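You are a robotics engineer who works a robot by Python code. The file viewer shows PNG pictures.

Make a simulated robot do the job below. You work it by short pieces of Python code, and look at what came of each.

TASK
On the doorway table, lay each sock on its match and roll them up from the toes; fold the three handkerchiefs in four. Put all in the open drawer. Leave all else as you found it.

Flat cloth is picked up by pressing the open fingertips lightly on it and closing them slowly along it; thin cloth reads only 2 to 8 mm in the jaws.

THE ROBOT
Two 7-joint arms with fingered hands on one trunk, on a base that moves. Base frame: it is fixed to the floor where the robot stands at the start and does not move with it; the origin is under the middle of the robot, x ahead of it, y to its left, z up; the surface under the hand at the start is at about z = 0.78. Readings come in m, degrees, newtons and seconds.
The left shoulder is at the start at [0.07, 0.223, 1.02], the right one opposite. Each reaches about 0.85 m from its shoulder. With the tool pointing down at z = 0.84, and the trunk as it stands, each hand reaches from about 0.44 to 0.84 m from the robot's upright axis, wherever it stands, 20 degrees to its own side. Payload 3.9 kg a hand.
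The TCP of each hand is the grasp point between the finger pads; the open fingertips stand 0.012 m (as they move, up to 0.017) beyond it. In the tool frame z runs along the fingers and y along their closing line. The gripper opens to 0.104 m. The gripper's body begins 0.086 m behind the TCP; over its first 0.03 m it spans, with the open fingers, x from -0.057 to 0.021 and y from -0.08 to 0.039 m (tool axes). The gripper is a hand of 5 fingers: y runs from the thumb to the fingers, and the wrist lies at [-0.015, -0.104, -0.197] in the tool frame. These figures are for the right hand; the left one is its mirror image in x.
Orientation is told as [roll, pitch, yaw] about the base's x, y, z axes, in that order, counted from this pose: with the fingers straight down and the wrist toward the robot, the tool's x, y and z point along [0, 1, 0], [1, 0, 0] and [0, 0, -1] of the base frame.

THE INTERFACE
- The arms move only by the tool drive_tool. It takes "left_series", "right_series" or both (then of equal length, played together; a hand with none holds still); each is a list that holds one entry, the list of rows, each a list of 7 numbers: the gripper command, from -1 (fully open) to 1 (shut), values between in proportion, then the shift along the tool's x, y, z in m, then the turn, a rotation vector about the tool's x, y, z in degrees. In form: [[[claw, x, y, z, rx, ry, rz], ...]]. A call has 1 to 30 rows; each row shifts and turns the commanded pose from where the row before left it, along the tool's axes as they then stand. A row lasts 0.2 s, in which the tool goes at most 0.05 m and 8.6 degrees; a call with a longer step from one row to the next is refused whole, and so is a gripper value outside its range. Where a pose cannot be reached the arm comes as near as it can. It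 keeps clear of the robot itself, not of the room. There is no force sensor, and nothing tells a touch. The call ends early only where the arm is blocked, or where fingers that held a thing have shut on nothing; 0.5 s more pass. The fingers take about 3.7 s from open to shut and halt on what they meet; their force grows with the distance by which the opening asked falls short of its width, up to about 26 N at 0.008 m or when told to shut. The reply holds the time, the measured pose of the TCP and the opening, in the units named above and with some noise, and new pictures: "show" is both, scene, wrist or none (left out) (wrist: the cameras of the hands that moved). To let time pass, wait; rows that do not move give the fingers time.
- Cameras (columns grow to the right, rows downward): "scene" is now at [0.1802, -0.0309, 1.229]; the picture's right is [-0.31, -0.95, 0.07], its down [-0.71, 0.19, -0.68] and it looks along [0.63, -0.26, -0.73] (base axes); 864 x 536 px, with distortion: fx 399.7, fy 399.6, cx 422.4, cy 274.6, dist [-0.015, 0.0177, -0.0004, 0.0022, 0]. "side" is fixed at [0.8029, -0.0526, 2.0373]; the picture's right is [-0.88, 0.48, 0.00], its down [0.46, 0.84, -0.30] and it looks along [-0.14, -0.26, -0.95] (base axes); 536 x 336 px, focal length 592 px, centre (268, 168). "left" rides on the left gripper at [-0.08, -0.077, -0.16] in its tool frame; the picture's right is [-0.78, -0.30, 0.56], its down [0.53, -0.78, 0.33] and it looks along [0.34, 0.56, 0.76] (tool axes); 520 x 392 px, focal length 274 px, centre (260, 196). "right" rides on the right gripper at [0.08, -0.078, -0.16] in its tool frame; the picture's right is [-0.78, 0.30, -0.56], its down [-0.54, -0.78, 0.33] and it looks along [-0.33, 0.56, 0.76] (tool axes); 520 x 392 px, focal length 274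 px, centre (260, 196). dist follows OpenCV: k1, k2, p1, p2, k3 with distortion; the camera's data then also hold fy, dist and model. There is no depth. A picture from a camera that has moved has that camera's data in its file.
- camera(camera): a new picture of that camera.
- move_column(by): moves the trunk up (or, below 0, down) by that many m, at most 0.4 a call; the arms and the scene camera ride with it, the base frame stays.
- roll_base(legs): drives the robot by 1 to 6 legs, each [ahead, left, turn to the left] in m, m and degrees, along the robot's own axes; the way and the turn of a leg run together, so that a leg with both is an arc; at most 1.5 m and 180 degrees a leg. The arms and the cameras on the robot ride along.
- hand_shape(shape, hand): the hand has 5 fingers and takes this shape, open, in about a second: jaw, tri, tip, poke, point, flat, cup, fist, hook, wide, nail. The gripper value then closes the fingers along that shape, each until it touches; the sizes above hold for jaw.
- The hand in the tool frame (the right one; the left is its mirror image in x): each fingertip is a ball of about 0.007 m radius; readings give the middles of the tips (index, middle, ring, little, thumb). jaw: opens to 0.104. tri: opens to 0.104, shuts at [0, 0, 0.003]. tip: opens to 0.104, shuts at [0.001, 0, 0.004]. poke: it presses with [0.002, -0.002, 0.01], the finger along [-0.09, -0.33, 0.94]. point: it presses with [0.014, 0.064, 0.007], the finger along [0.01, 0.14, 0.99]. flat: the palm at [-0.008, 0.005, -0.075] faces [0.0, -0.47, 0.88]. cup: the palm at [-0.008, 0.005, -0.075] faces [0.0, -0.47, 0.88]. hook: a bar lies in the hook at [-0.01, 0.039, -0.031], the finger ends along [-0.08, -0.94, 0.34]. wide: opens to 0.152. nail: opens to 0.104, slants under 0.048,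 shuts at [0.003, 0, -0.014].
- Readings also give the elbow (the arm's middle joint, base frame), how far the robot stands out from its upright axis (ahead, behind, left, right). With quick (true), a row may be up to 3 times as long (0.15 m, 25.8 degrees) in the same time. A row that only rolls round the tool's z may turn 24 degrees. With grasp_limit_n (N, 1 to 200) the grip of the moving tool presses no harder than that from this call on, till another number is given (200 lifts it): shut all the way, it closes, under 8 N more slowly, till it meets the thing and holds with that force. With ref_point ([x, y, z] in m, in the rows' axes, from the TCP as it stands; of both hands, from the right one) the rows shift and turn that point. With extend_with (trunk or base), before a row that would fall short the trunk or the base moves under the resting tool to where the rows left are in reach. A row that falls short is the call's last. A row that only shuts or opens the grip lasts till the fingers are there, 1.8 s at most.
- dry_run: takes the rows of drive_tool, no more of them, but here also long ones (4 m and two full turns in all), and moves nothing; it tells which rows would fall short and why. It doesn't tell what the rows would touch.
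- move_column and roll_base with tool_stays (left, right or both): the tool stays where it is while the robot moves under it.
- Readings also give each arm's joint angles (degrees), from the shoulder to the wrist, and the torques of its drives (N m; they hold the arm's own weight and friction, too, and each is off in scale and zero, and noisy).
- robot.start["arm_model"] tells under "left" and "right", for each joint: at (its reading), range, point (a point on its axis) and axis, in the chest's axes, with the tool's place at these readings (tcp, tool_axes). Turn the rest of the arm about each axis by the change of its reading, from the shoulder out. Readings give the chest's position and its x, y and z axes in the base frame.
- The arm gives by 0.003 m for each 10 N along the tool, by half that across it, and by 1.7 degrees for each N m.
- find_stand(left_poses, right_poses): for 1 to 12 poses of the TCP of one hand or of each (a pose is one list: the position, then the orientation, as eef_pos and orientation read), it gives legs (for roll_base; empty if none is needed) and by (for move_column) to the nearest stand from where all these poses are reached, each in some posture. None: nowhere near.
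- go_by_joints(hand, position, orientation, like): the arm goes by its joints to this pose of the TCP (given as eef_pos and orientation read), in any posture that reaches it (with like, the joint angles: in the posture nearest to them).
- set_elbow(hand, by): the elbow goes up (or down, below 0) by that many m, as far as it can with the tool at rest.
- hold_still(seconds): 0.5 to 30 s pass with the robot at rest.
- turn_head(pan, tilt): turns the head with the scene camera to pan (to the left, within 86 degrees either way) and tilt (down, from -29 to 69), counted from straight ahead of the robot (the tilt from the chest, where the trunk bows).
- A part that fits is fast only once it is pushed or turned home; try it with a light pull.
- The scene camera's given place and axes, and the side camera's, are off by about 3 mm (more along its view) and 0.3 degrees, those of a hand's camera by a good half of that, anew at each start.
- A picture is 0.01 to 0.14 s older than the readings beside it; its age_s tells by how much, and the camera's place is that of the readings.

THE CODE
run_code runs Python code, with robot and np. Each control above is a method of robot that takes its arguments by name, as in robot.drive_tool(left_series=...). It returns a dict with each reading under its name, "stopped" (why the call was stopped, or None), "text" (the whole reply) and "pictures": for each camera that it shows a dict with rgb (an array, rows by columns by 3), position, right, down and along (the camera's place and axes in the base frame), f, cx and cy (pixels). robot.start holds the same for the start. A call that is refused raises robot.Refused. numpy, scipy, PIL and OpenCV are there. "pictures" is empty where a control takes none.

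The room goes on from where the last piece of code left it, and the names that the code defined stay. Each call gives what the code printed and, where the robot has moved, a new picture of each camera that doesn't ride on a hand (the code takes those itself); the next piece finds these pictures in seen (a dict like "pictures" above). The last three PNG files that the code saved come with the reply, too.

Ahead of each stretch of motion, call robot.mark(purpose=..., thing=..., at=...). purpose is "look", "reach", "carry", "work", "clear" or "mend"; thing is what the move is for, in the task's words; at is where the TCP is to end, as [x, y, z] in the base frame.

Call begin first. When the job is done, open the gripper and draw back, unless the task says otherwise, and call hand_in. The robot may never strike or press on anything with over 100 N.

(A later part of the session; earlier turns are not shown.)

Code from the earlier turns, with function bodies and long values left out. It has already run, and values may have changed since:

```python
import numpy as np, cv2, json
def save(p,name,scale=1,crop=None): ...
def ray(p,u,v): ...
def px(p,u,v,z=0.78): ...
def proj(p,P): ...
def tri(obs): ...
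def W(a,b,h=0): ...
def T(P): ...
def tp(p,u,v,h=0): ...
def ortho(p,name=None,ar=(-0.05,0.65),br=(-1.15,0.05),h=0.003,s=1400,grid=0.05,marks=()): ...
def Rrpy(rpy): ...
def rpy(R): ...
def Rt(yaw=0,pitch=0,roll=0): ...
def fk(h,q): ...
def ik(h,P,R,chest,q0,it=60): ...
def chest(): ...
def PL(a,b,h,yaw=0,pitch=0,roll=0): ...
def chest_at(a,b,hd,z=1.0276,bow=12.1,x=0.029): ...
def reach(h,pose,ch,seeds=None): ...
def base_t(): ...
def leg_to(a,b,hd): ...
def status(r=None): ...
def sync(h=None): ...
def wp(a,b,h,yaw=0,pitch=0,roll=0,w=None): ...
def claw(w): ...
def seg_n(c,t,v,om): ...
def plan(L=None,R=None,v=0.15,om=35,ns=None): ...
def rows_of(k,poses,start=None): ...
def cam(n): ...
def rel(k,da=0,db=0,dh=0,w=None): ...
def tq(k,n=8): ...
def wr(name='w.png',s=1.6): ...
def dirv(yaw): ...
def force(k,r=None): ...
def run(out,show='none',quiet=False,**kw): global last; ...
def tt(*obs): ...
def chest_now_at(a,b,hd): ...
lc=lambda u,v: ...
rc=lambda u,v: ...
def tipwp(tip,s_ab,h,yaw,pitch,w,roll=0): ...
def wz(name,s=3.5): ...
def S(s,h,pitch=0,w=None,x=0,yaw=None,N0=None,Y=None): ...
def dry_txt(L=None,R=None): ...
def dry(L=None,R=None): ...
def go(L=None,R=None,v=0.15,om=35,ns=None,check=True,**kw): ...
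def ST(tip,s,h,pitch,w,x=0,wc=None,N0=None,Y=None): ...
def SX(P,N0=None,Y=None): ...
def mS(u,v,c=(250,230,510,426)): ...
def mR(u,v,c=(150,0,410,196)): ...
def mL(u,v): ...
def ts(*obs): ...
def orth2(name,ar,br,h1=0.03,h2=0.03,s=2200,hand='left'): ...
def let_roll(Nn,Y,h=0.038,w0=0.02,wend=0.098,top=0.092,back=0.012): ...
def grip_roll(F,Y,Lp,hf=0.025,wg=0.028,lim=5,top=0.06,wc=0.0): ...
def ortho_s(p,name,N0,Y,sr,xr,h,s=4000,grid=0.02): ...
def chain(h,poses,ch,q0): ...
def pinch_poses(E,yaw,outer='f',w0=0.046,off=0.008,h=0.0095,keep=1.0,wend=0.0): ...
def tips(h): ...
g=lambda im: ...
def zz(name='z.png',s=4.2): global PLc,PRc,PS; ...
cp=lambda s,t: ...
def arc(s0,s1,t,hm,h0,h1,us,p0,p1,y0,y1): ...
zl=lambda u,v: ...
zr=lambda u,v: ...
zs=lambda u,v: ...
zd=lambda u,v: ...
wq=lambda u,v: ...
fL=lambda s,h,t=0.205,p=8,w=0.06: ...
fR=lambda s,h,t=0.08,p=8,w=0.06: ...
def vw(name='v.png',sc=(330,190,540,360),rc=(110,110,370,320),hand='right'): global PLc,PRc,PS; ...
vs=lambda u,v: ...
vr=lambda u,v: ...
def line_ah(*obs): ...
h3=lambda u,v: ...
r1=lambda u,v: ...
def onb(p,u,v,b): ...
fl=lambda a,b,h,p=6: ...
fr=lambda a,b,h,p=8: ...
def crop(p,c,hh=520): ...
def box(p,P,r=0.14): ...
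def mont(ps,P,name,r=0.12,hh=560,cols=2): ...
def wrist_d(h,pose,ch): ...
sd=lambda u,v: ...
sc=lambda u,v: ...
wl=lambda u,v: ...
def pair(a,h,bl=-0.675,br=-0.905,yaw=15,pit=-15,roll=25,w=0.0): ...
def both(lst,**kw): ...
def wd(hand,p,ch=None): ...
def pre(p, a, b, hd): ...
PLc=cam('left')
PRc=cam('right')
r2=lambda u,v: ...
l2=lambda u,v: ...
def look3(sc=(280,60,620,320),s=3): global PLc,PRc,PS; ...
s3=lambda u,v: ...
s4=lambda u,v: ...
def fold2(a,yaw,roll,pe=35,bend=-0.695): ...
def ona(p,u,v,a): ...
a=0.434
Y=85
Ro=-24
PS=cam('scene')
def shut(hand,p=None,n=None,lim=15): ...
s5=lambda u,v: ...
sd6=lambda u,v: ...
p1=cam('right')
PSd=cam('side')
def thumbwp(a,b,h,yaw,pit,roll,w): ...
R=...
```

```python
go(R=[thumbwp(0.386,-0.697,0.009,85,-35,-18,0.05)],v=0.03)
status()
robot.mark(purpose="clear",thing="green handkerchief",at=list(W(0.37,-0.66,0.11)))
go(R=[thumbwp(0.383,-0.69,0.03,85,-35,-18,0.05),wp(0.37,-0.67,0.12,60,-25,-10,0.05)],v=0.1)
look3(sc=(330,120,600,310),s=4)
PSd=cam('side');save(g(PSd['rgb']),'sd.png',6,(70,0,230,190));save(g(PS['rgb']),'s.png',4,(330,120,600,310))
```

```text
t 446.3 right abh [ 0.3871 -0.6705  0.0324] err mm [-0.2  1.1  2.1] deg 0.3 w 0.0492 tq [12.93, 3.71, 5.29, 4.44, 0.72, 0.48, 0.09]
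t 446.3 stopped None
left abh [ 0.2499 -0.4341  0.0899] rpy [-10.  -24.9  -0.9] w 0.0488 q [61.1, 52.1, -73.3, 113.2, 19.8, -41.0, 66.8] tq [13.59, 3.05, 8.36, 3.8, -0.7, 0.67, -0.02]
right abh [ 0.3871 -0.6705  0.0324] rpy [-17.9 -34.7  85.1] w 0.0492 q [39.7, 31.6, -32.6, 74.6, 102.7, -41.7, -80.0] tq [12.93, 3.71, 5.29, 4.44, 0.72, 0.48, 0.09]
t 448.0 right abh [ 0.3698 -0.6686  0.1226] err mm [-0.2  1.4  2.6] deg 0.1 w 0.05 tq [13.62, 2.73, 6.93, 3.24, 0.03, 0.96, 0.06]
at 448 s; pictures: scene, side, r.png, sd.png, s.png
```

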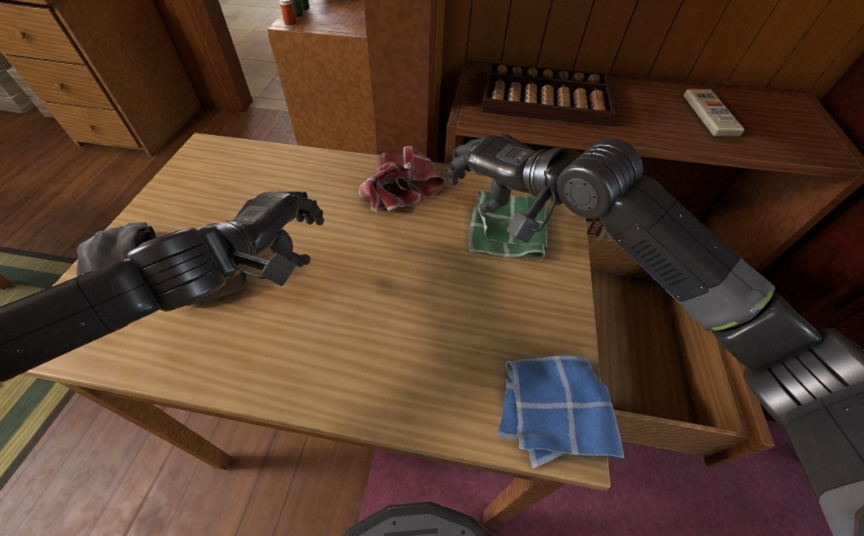

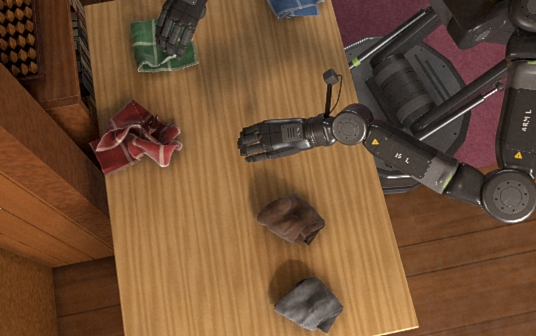

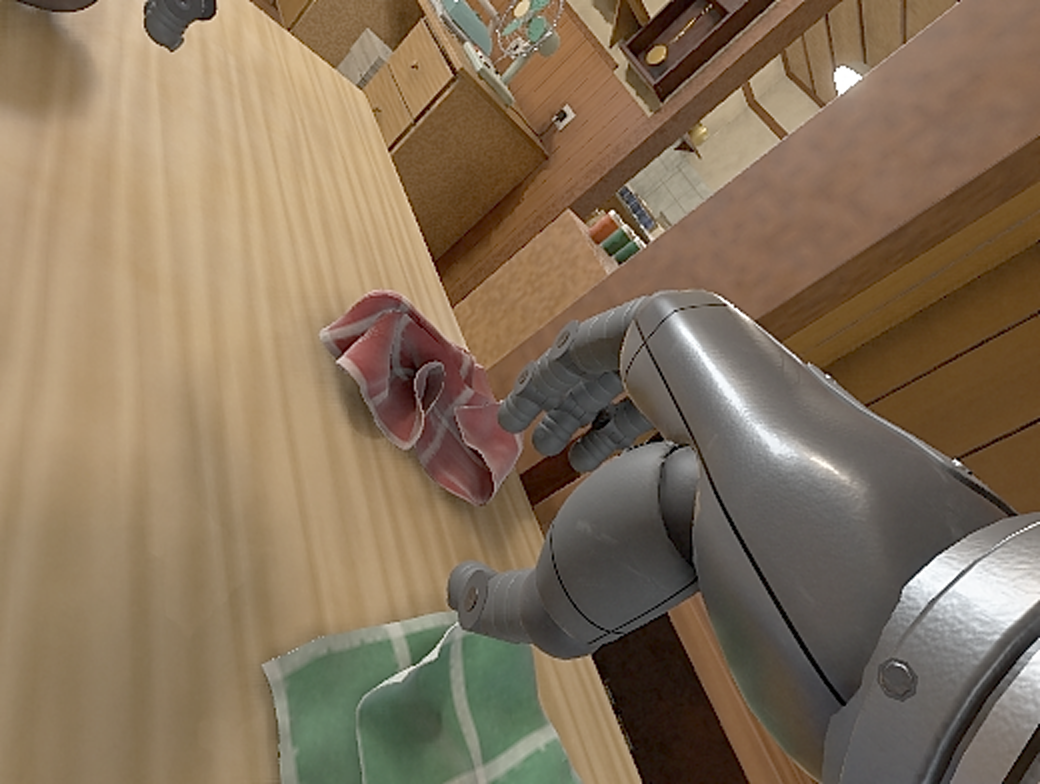

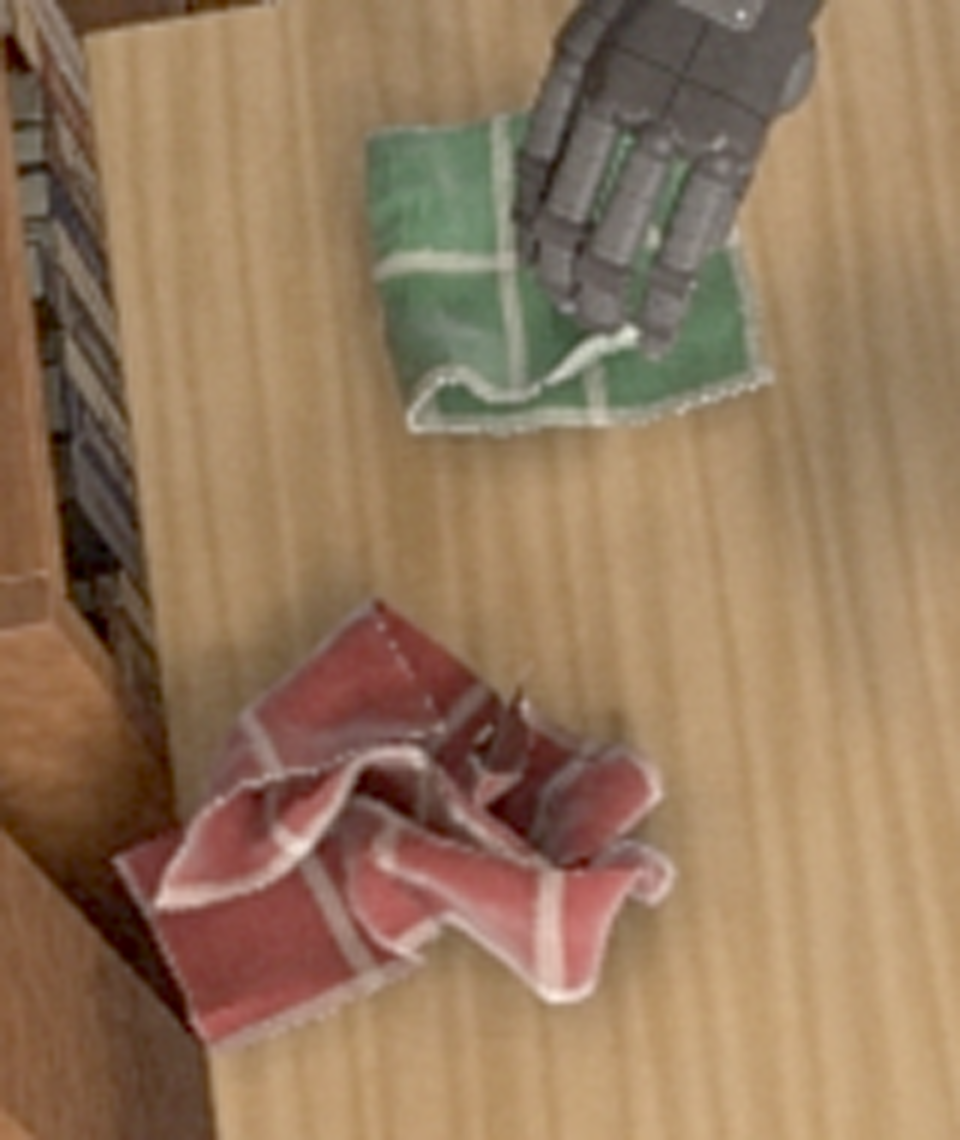

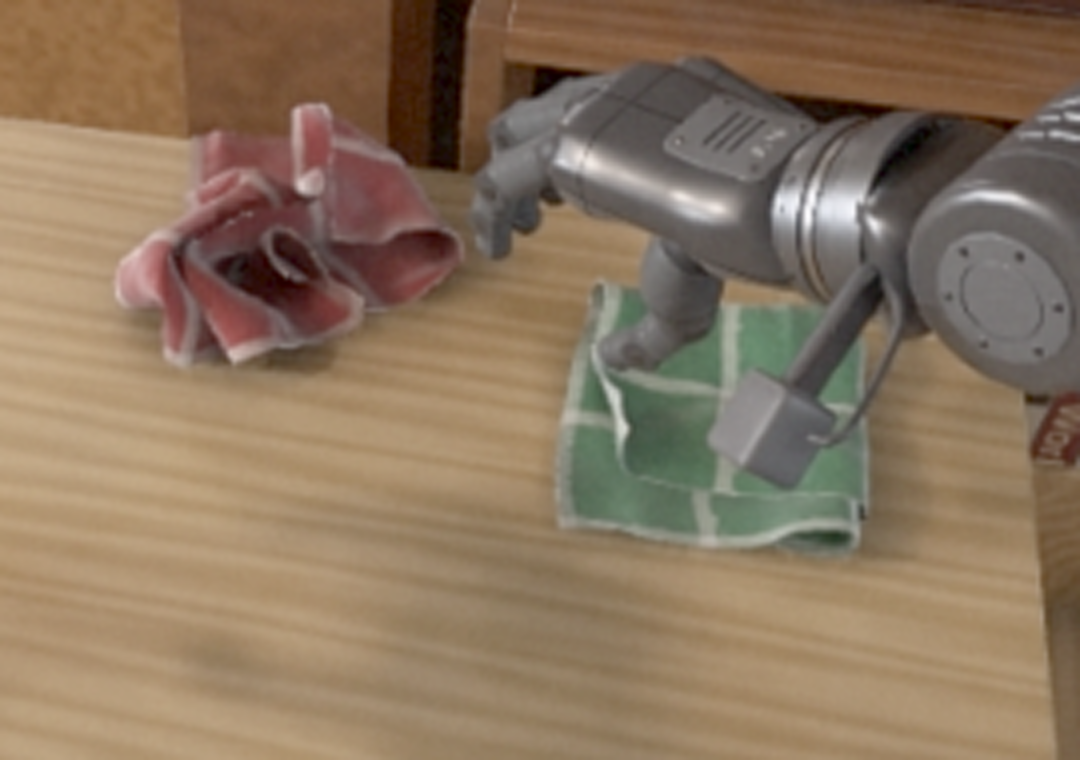

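```python
save(g(PRc['rgb']),'r.png',8,(150,135,275,260))
save(g(PLc['rgb']),'l.png',9,(265,95,380,195))
print(T(np.array(PRc['position'])),T(np.array(PLc['position'])),T(np.array(p1['position'])))
save(g(p1['rgb']),'p1.png',2)
```

```text
[ 0.21212821 -0.72832072  0.2206    ] [ 0.1060636  -0.48337828  0.2135    ] [ 0.29595477 -0.70220487  0.1742    ]
at 448 s; pictures: r.png, l.png, p1.png
```

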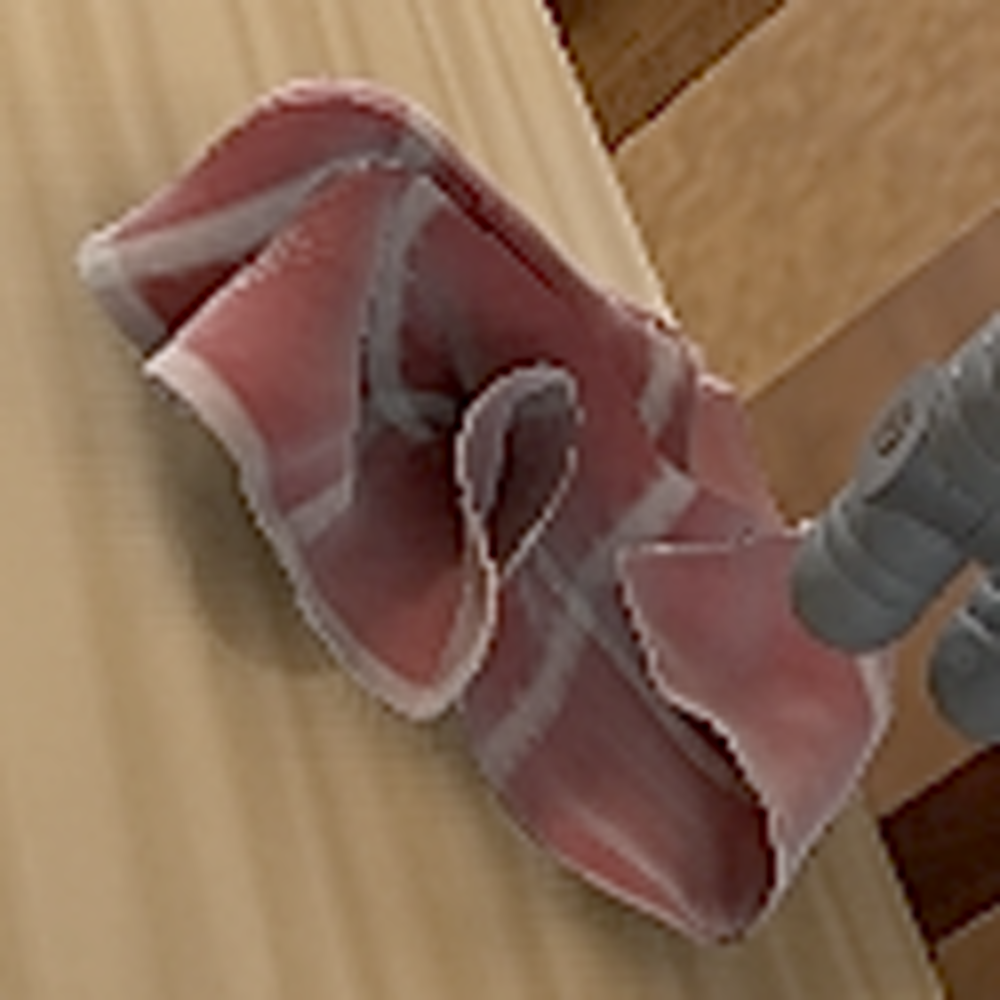

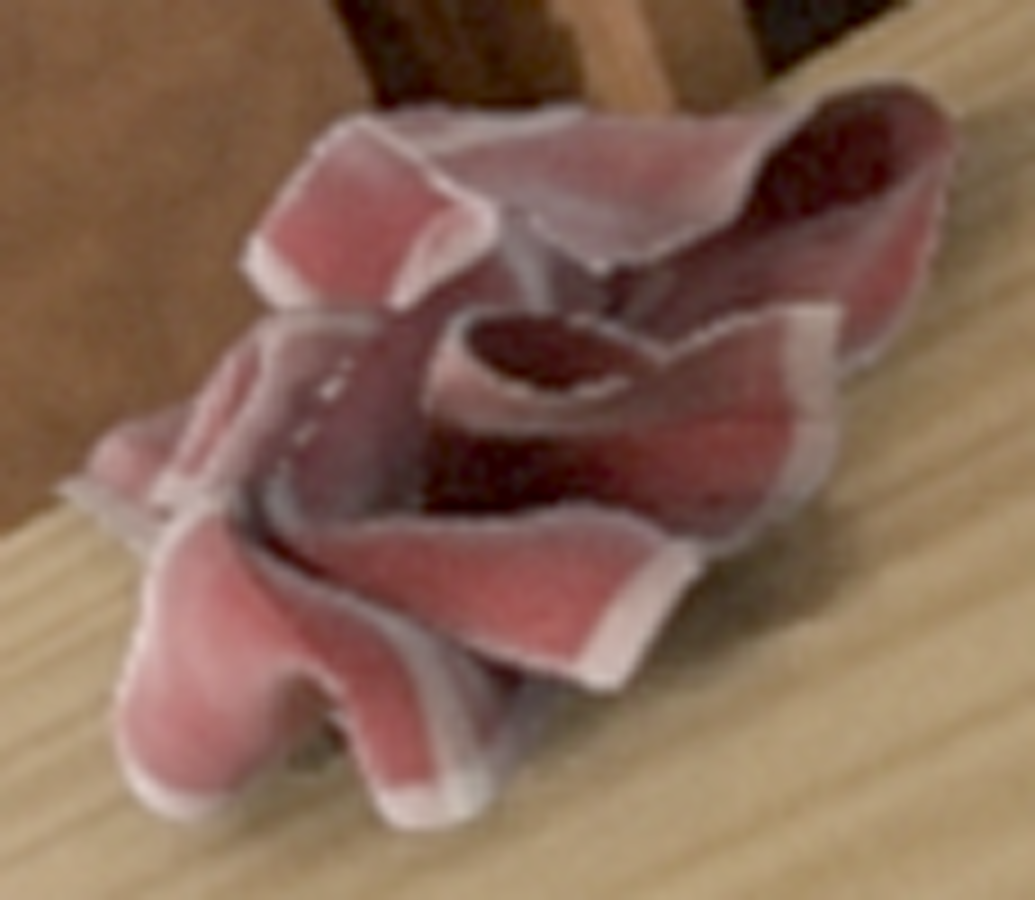

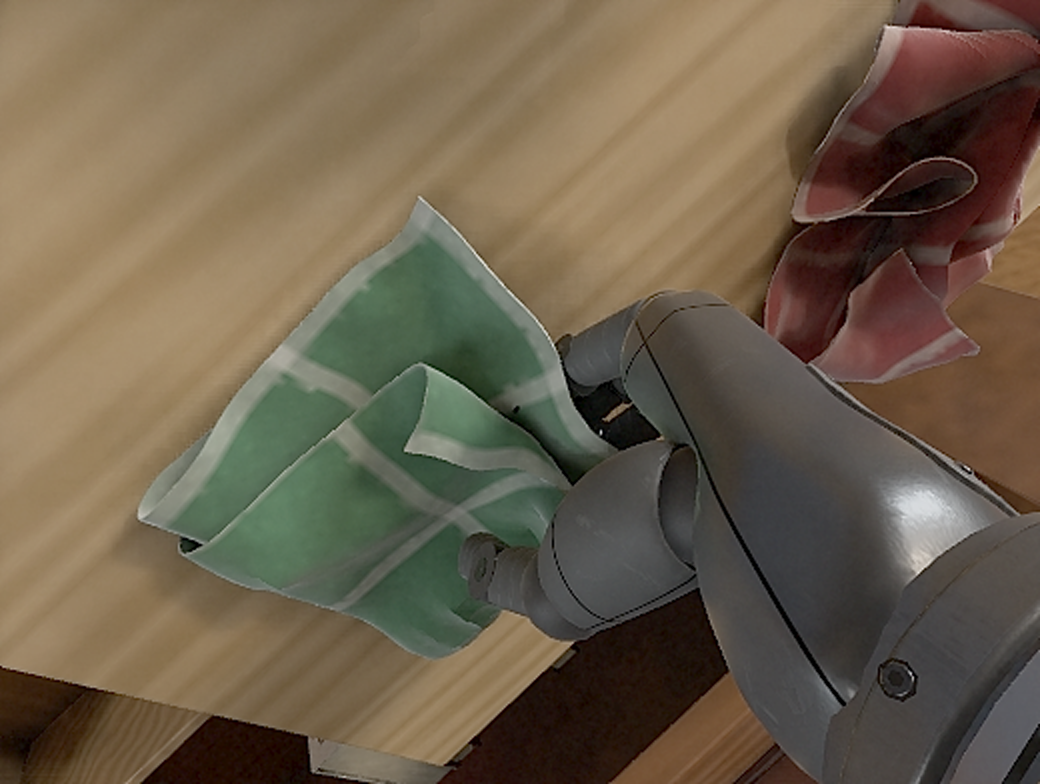

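```python
r8=lambda u,v:(PRc,150+u/8,135+v/8)
l9=lambda u,v:(PLc,265+u/9,95+v/9)
q2=lambda u,v:(p1,u/2,v/2)
sd6=lambda u,v:(PSd,70+u/6,v/6)
s4=lambda u,v:(PS,330+u/4,120+v/4)
print('K');K=tt(r8(428,718),l9(838,308),q2(793,218),s4(362,300))
print('K side',proj(PSd,W(*K))*6-[420,0])
print('edge touch');tt(r8(492,575),l9(662,352),q2(868,205))
print('loop top');tt(r8(560,372),l9(455,320),q2(975,178))
print('border l1');tt(r8(295,545),q2(835,125))
print('border fold');tt(r8(148,370),l9(610,688),q2(885,26))
print('N');tt(r8(620,550),l9(600,268),q2(903,250))
print('far loop');tt(r8(730,942),l9(950,120))
print('l1 on 2nd layer');tt(r8(488,775),q2(785,255))
PS=cam('scene');save(g(PS['rgb']),'s.png',10,(350,140,455,225))
save(g(p1['rgb']),'p1.png',7,(375,0,520,170))
```

```text
K
[ 0.4571 -0.5742  0.0185] [5.3 5.4 6.8 7.7]
K side [517.998399   663.66901038]
edge touch
[ 0.469  -0.5511  0.0242] [1.1 2.4 1.6]
loop top
[ 0.4733 -0.5246  0.0465] [0.3 0.9 1.3]
border l1
[ 0.427  -0.555   0.0216] [1.1 1.1]
border fold
[ 0.4184 -0.5152  0.0098] [0.9 0.6 0.4]
N
[ 0.4895 -0.5503  0.0351] [0.3 0.1 0.4]
far loop
[ 0.5063 -0.6144  0.0183] [0.3 0.3]
l1 on 2nd layer
[ 0.478  -0.5775  0.0025] [0.5 0.5]
at 448 s; pictures: s.png, p1.png
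```

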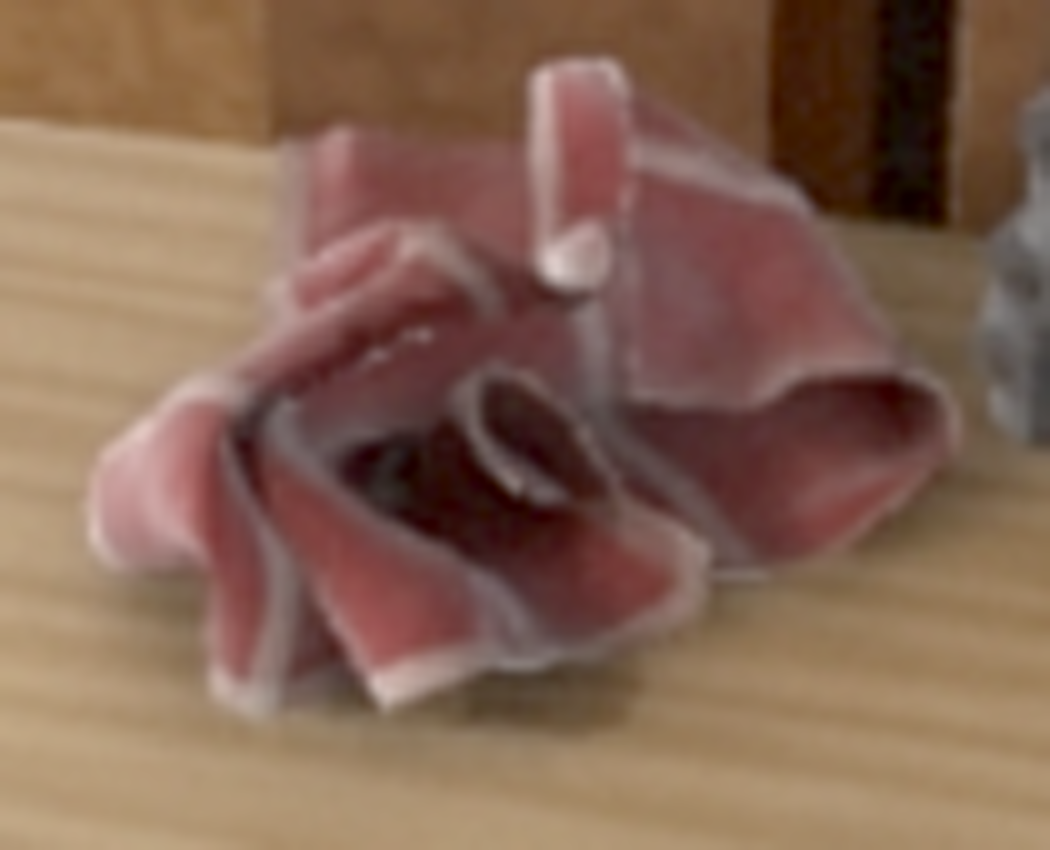

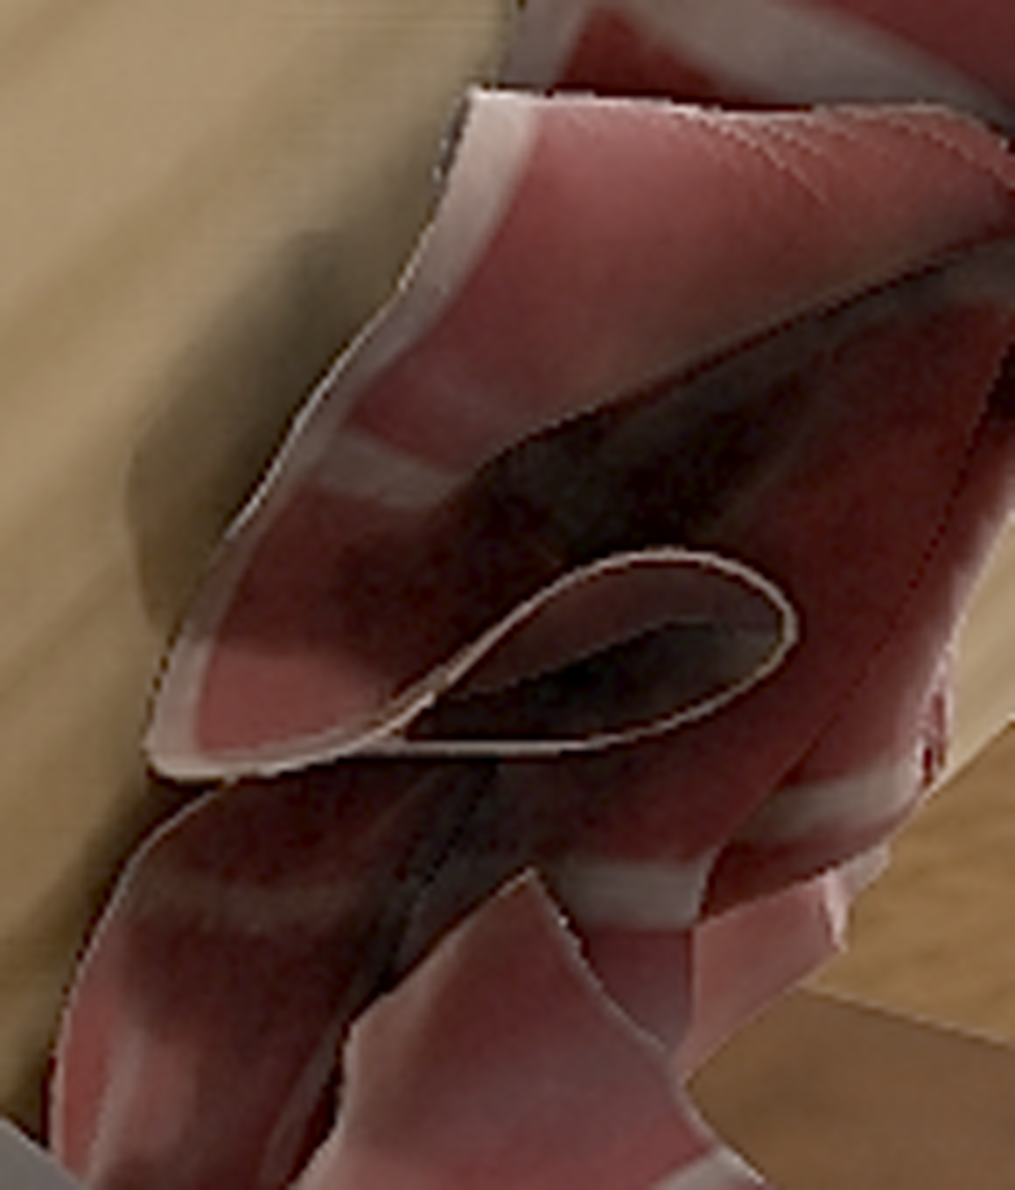

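```python
s10=lambda u,v:(PS,350+u/10,140+v/10)
q7=lambda u,v:(p1,375+u/7,v/7)
K=tt(l9(838,308),s10(705,545))
def allp(P):
    print(np.round(P,4),'r8',np.round((proj(PRc,W(*P))-[150,135])*8),'q7',np.round((proj(p1,W(*P))-[375,0])*7),'l9',np.round((proj(PLc,W(*P))-[265,95])*9),'sd6',np.round((proj(PSd,W(*P))-[70,0])*6),'s10',np.round((proj(PS,W(*P))-[350,140])*10))
allp(K)
U=tt(r8(428,718),q7(150,770));allp(U)
for P in ((0.427,-0.555,0.0216),(0.4184,-0.5152,0.0098),(0.469,-0.5511,0.0242),(0.478,-0.5775,0.0025)): allp(np.array(P))
PSd=cam('side')
acc=np.mean([cam('side')['rgb'].astype(float) for i in range(4)],0).astype(np.uint8)
save(g(acc),'sd.png',11,(85,92,185,180))
acc=np.mean([cam('left')['rgb'].astype(float) for i in range(4)],0).astype(np.uint8)
save(g(acc),'l.png',9,(265,95,380,195))
```

```text
[ 0.4531 -0.5716  0.0287] [2.1 2.1]
[ 0.4531 -0.5716  0.0287] r8 [477. 647.] q7 [300. 754.] l9 [825. 302.] sd6 [524. 657.] s10 [710. 555.]
[ 0.4581 -0.5741  0.0103] [0.9 0.9]
[ 0.4581 -0.5741  0.0103] r8 [426. 723.] q7 [158. 768.] l9 [865. 382.] sd6 [519. 673.] s10 [726. 611.]
[ 0.427  -0.555   0.0216] r8 [291. 552.] q7 [310. 436.] l9 [808. 459.] sd6 [603. 692.] s10 [600. 661.]
[ 0.4184 -0.5152  0.0098] r8 [142. 372.] q7 [474.  94.] l9 [608. 684.] sd6 [647. 797.] s10 [393. 710.]
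[ 0.469  -0.5511  0.0242] r8 [494. 569.] q7 [423. 727.] l9 [673. 362.] sd6 [492. 720.] s10 [623. 507.]
[ 0.478  -0.5775  0.0025] r8 [487. 778.] q7 [126. 892.] l9 [848. 369.] sd6 [470. 682.] s10 [759. 576.]
at 448 s; pictures: sd.png, l.png
```

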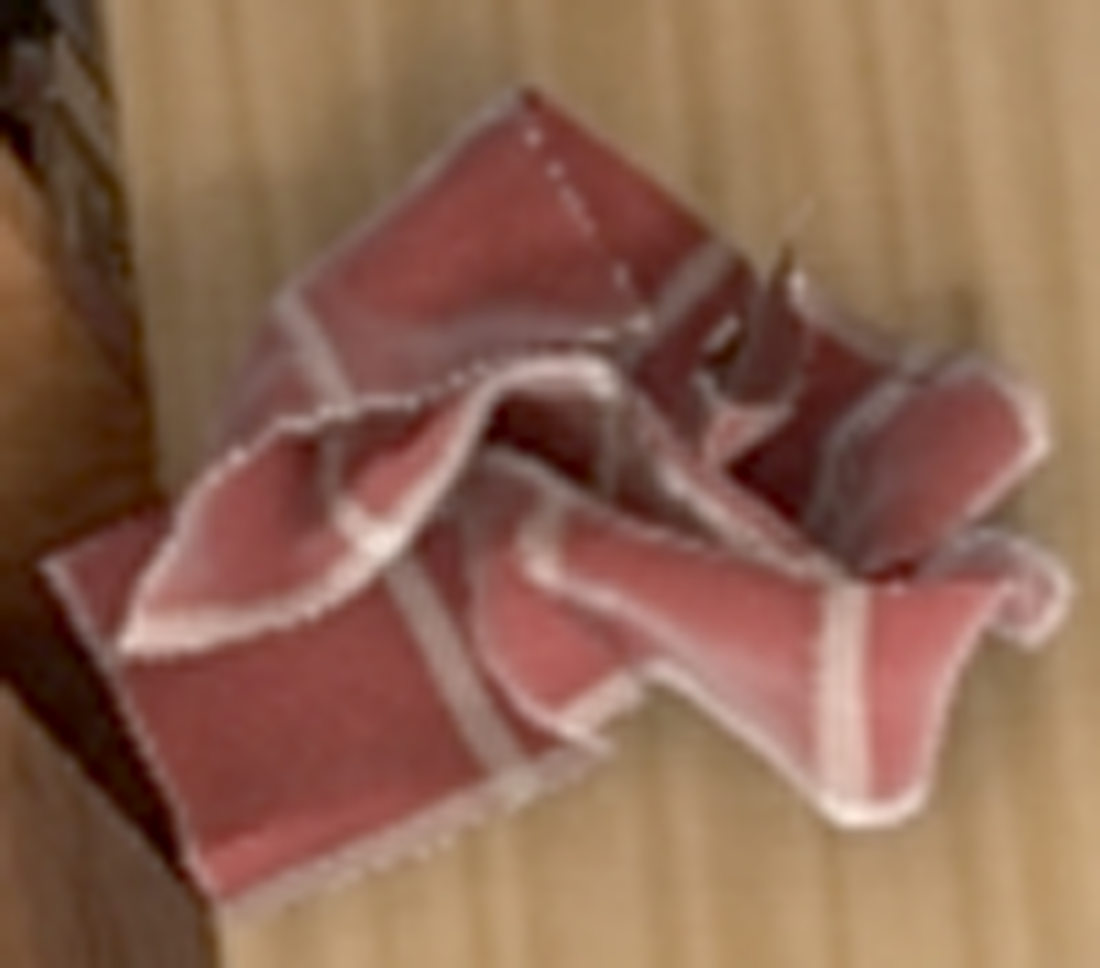

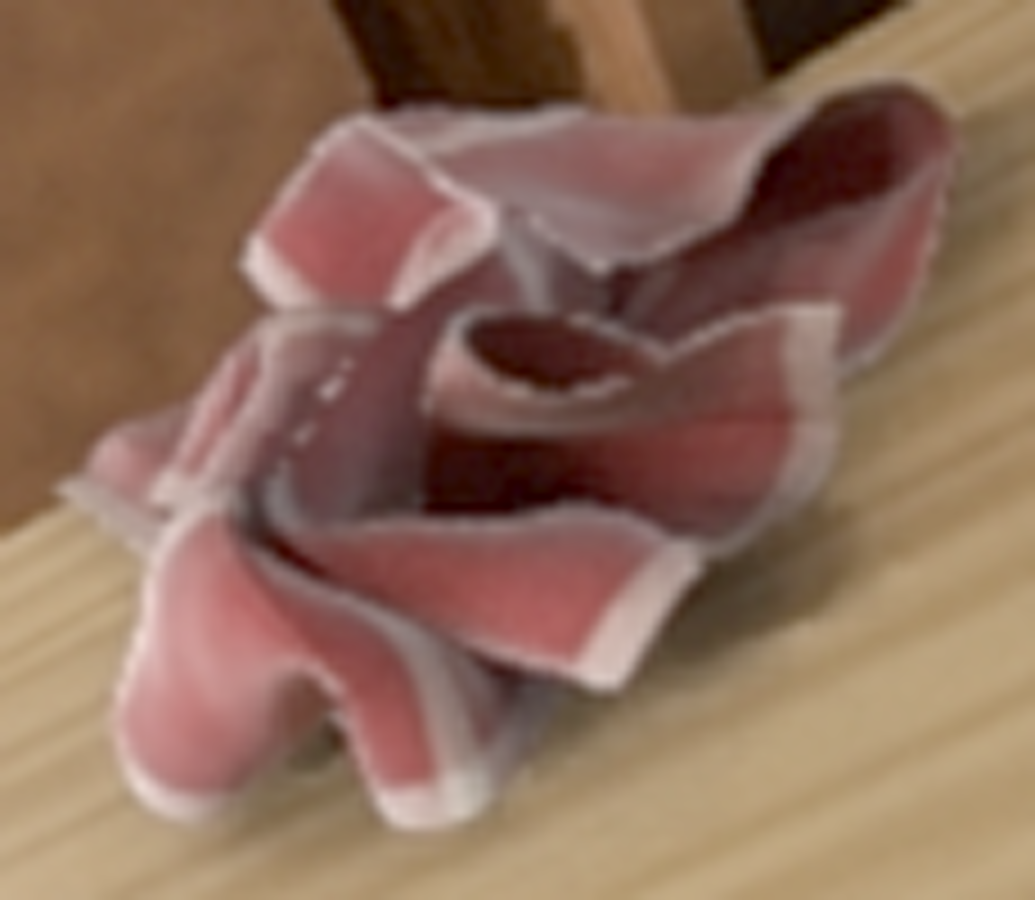

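```python
sd11=lambda u,v:(PSd,85+u/11,92+v/11)
N=tt(r8(620,550),l9(600,268),q7(530,870),sd11(652,322));allp(N)
print('right edge 1');E1=tt(l9(735,218),s10(740,405),r8(660,690),q7(350,1025));allp(E1)
print('right edge 2');E2=tt(l9(770,150),s10(790,378),r8(735,745));allp(E2)
print('left edge l1');E3=tt(sd11(335,410),s10(637,150));allp(E3)
print('l1 at fold');E4=tt(sd11(285,295),s10(805,200),l9(580,112));allp(E4)
print('M');M=tt(sd11(610,385),s10(590,255),l9(495,220));allp(M)
print('top fold');F=tt(sd11(125,645),s10(560,65));allp(F)
print('left edge mid');tt(q7(685,1085),r8(750,545))
u=E2-N;v=E3-N;n=np.cross(u,v);print(n/np.linalg.norm(n),N+0.02*u/np.linalg.norm(u)+0.02*v/np.linalg.norm(v))
```

```text
[ 0.4875 -0.5497  0.035 ] [1.6 1.1 1.6 3.6]
[ 0.4875 -0.5497  0.035 ] r8 [611. 547.] q7 [541. 858.] l9 [602. 274.] sd6 [438. 721.] s10 [633. 404.]
right edge 1
[ 0.4966 -0.5724  0.0283] [2.  3.2 0.4 1.2]
[ 0.4966 -0.5724  0.0283] r8 [659. 688.] q7 [ 361. 1026.] l9 [723. 220.] sd6 [409. 677.] s10 [752. 415.]
right edge 2
[ 0.5045 -0.583   0.0325] [2.4 4.3 2.5]
[ 0.5045 -0.583   0.0325] r8 [725. 735.] q7 [ 339. 1138.] l9 [755. 152.] sd6 [382. 651.] s10 [811. 380.]
left edge l1
[ 0.5487 -0.5366  0.0487] [2.3 2.3]
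[ 0.5487 -0.5366  0.0487] r8 [850. 510.] q7 [ 769. 1154.] l9 [397. 148.] sd6 [268. 771.] s10 [628. 156.]
l1 at fold
[ 0.5588 -0.5704  0.033 ] [2.5 2.7 0.4]
[ 0.5588 -0.5704  0.033 ] r8 [881. 708.] q7 [ 478. 1323.] l9 [579. 110.] sd6 [241. 708.] s10 [795. 208.]
M
[ 0.4968 -0.5355  0.0524] [8.3 8.8 5.1]
[ 0.4968 -0.5355  0.0524] r8 [691. 436.] q7 [791. 869.] l9 [464. 214.] sd6 [408. 744.] s10 [571. 296.]
top fold
[ 0.6015 -0.5064  0.0277] [5. 5.]
[ 0.6015 -0.5064  0.0277] r8 [869. 496.] q7 [ 784. 1186.] l9 [241. 248.] sd6 [149. 893.] s10 [541.  77.]
left edge mid
[ 0.5154 -0.5512  0.0484] [3.5 3.5]
[-0.18093264 -0.16773072  0.96908709] [ 0.51569645 -0.56338779  0.03793142]
at 448 s; pictures: none, as the robot has not moved
```

```python
def Npath(yaw,pit,roll=0):
    d=np.array([np.cos(np.radians(yaw)),np.sin(np.radians(yaw))])
    P=np.array([0.516,-0.566])
    return [thumbwp(*(P-0.07*d),0.03,yaw,pit,roll,0.045),thumbwp(*(P-0.03*d),0.0175,yaw,pit,roll,0.045),thumbwp(*P,0.018,yaw,pit,roll,0.045),
            wp(0.517,-0.565,0.038,yaw,pit,roll,0.0),wp(0.46,-0.57,0.2,10,-30,0,0.0),wp(0.33,-0.58,0.40,-10,-15,0,0.0)]
for Bt in ((-0.243,-0.70,-4),(-0.243,-0.70,-10)):
  for yaw in (25,35,45):
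    for pit in (-45,-55):
        L=[pre(p,*Bt) for p in Npath(yaw,pit)]
        print(Bt[2],yaw,pit,dry_txt(L,None)[:170].replace('\n',' '))
```

```text
-4 25 -45 every row is in reach left fingertips at the last pose, as now bent (base frame): [[0.664, -0.415, 1.184], [0.667, -0.398, 1.184], [0.669, -0.382, 1.188], [0.669, -0.366,
-4 25 -55 every row is in reach left fingertips at the last pose, as now bent (base frame): [[0.664, -0.415, 1.184], [0.667, -0.398, 1.184], [0.669, -0.382, 1.188], [0.669, -0.366,
-4 35 -45 every row is in reach left fingertips at the last pose, as now bent (base frame): [[0.664, -0.415, 1.184], [0.667, -0.398, 1.184], [0.669, -0.382, 1.188], [0.669, -0.366,
-4 35 -55 every row is in reach left fingertips at the last pose, as now bent (base frame): [[0.664, -0.415, 1.184], [0.667, -0.398, 1.184], [0.669, -0.382, 1.188], [0.669, -0.366,
-4 45 -45 left hand would fall short: row 2, 3, 4 (row 2: joint 4 at its end (1 is at the shoulder); short by 0.011 m and 0.0 degrees; another posture of the arm reaches the last p
-4 45 -55 left hand would fall short: row 2, 3, 4 (row 2: joint 4 at its end (1 is at the shoulder); short by 0.037 m and 0.0 degrees; another posture of the arm reaches the last p
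-10 25 -45 every row is in reach left fingertips at the last pose, as now bent (base frame): [[0.647, -0.353, 1.184], [0.648, -0.336, 1.184], [0.648, -0.32, 1.188], [0.647, -0.304, 
-10 25 -55 every row is in reach left fingertips at the last pose, as now bent (base frame): [[0.647, -0.353, 1.184], [0.648, -0.336, 1.184], [0.648, -0.32, 1.188], [0.647, -0.304, 
-10 35 -45 every row is in reach left fingertips at the last pose, as now bent (base frame): [[0.647, -0.353, 1.184], [0.648, -0.336, 1.184], [0.649, -0.32, 1.188], [0.647, -0.304, 
-10 35 -55 every row is in reach left fingertips at the last pose, as now bent (base frame): [[0.647, -0.353, 1.184], [0.648, -0.336, 1.184], [0.649, -0.32, 1.188], [0.647, -0.304, 
-10 45 -45 every row is in reach left fingertips at the last pose, as now bent (base frame): [[0.647, -0.353, 1.184], [0.648, -0.336, 1.184], [0.649, -0.32, 1.188], [0.647, -0.304, 
-10 45 -55 left hand would fall short: row 3, 4 (row 3: joint 4 at its end (1 is at the shoulder); short by 0.011 m and 0.0 degrees; another posture of the arm reaches the last pose
at 448 s; pictures: scene, side
```

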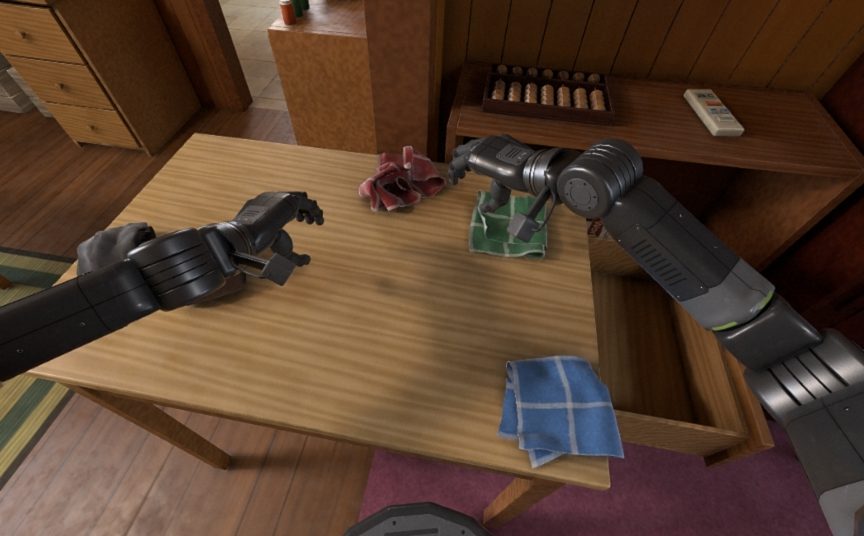

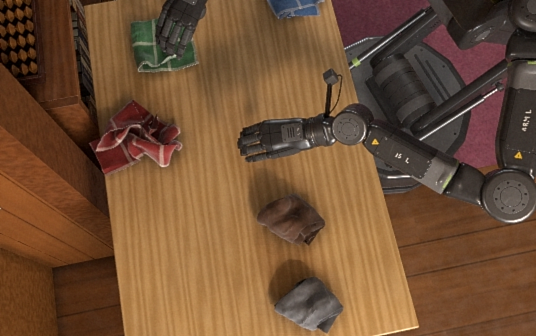

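```python
robot.mark(purpose="reach",thing="red handkerchief, first corner",at=list(W(0.517,-0.565,0.038)))
last=robot.roll_base(legs=[[0,0,-21.5]]); sync()
print(base_t());status()
NP=Npath(35,-50)
L=[wp(0.40,-0.625,0.085,15,-40,-3,0.045),NP[0]]
print(dry_txt(L+NP[1:],None)[:200])
go(L=L,v=0.12,om=40)
print(T(np.array(last['left_elbow'])));print(tips('left'))
look3(sc=(200,120,470,310),s=4)
PSd=cam('side');save(g(PSd['rgb']),'sd.png',6,(70,0,230,190));save(g(PS['rgb']),'s.png',4,(200,120,470,310));save(g(PLc['rgb']),'l.png',2)
```

```text
[-0.24128258 -0.69963638 -5.6       ]
t 449.6 stopped None
left abh [ 0.313  -0.6309  0.09  ] rpy [ -9.9 -24.9 -22.2] w 0.0488 q [61.2, 52.1, -73.3, 113.3, 19.9, -41.0, 66.8] tq [13.09, 3.56, 8.47, 3.69, -0.75, 0.79, 0.02]
right abh [ 0.3396 -0.893   0.1219] rpy [-10.  -25.1  38.8] w 0.05 q [48.4, 39.0, -41.3, 100.0, 51.4, -45.9, -3.8] tq [13.68, 2.84, 6.89, 3.15, -0.11, 0.98, 0.13]
every row is in reach
left fingertips at the last pose, as now bent (base frame): [[0.673, -0.623, 1.185], [0.681, -0.608, 1.185], [0.688, -0.594, 1.189], [0.693, -0.579, 1.2], [0.621, -0.589, 1.169]]
t 452.0 left abh [ 0.4723 -0.5975  0.0553] err mm [-0.5 -1.3  0. ] deg 0.3 w 0.0464 tq [18.12, -0.85, 4.96, 4.77, -1.27, -0.17, -0.07]
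[ 0.08290376 -0.48973688  0.165     ]
[[ 0.49337444 -0.59073376  0.07684503]
 [ 0.48482284 -0.57633758  0.07469795]
 [ 0.47314612 -0.56436218  0.07780666]
 [ 0.45687388 -0.55582997  0.08714719]
 [ 0.4580505  -0.60655621  0.03057906]]
at 452 s; pictures: scene, side, sd.png, s.png, l.png
```

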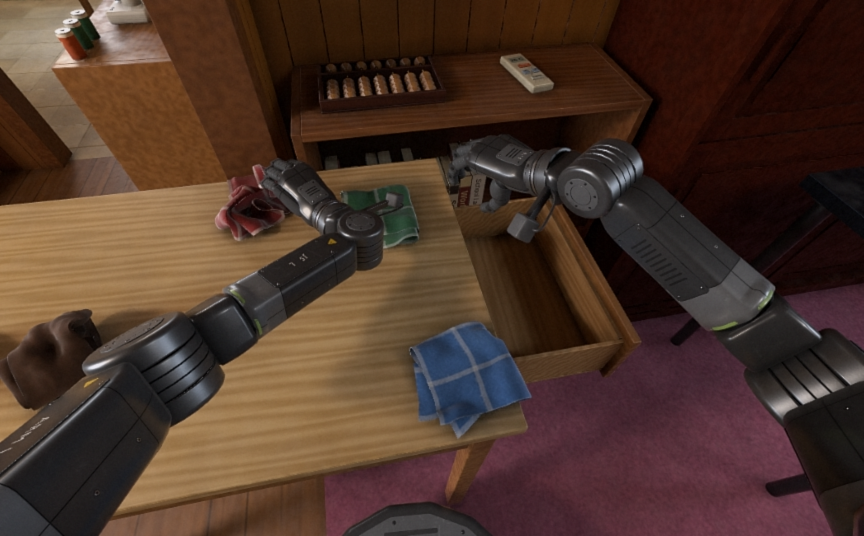

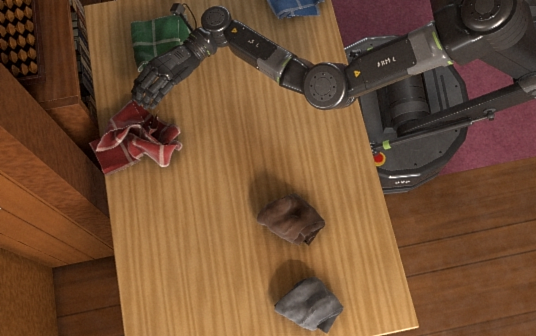

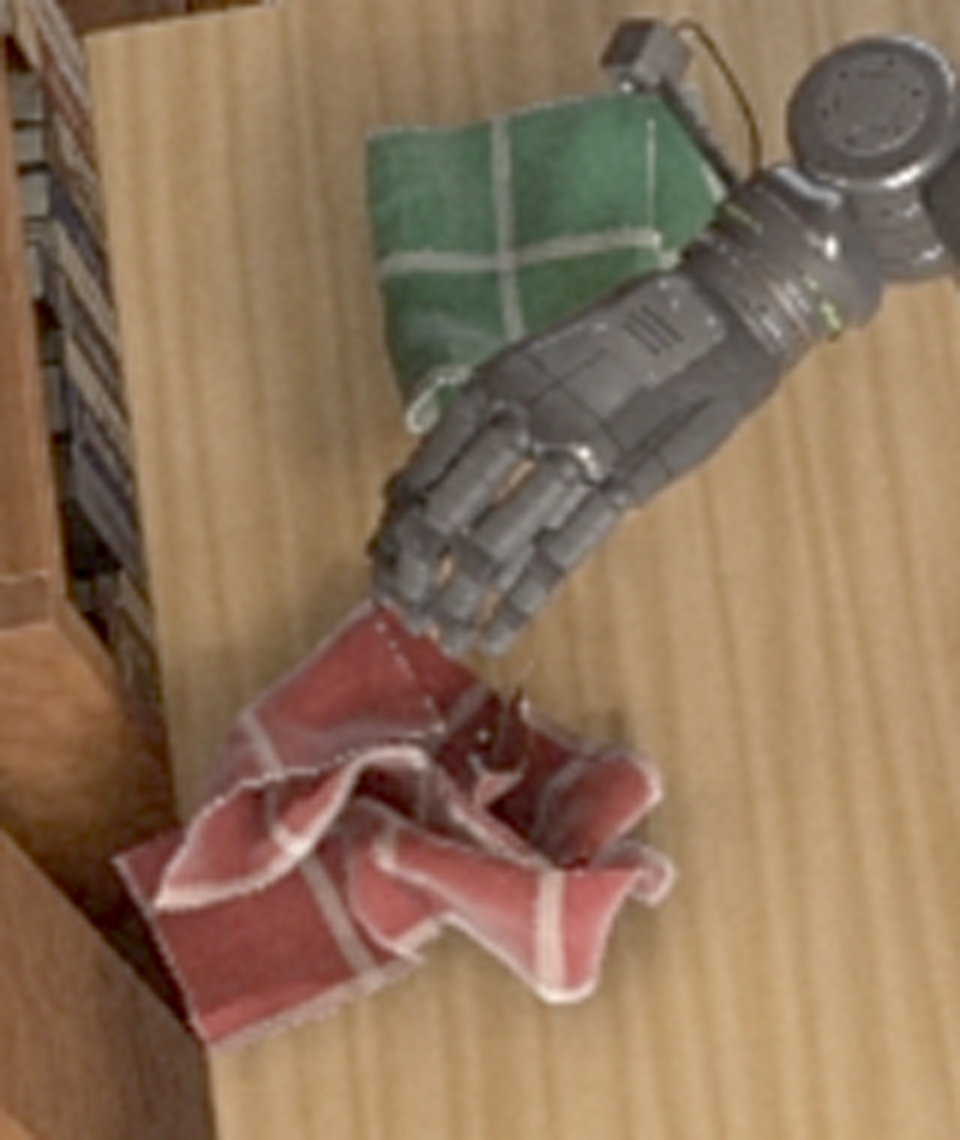

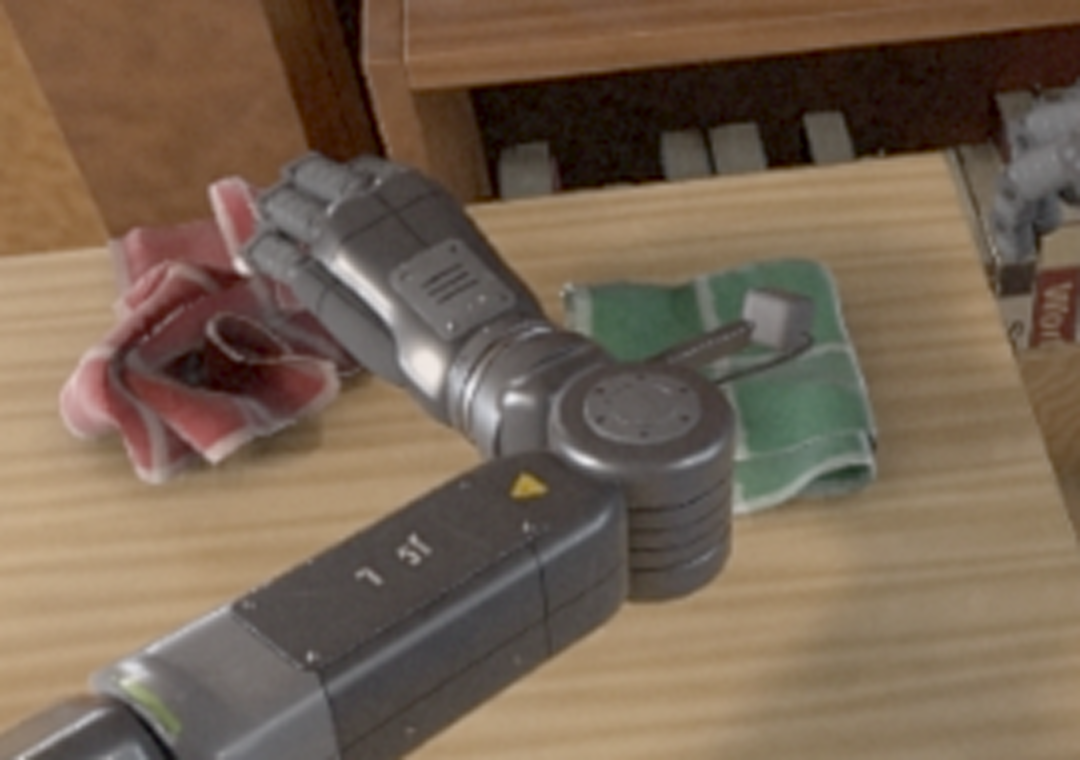

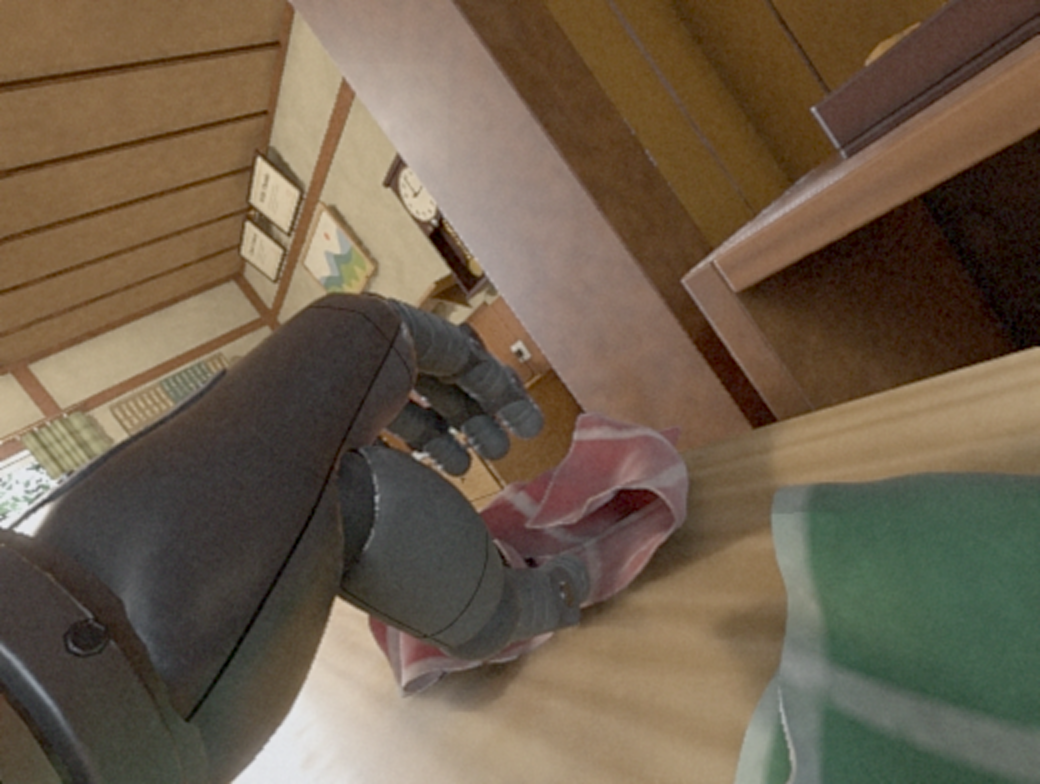

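```python
for n,P in dict(N=N,E1=E1,E2=E2,th=(0.516,-0.566,0.018),th0=(0.491,-0.583,0.0175),fl=(0.478,-0.5775,0.0025)).items(): print(n,np.round(proj(PLc,W(*P))*2))
go(L=NP[1:3],v=0.05)
print(tips('left'))
PLc=cam('left');save(g(PLc['rgb']),'l.png',5,(180,170,360,340))
PSd=cam('side');save(g(PSd['rgb']),'sd.png',8,(80,70,200,180))
```

```text
N [524. 528.]
E1 [575. 521.]
E2 [595. 498.]
th [605. 513.]
th0 [598. 549.]
fl [593. 602.]
t 454.3 left abh [ 0.5302 -0.5569  0.0434] err mm [ 0.  -0.9  0.1] deg 0.3 w 0.0464 tq [19.66, -0.77, 3.75, 4.37, -1.18, -0.34, -0.06]
[[ 0.55126639 -0.55018041  0.06493787]
 [ 0.54271928 -0.53577878  0.06280949]
 [ 0.53104942 -0.52380151  0.06593666]
 [ 0.5147866  -0.5152713   0.07529541]
 [ 0.51590659 -0.56594589  0.01867985]]
at 454 s; pictures: scene, side, l.png, sd.png
```

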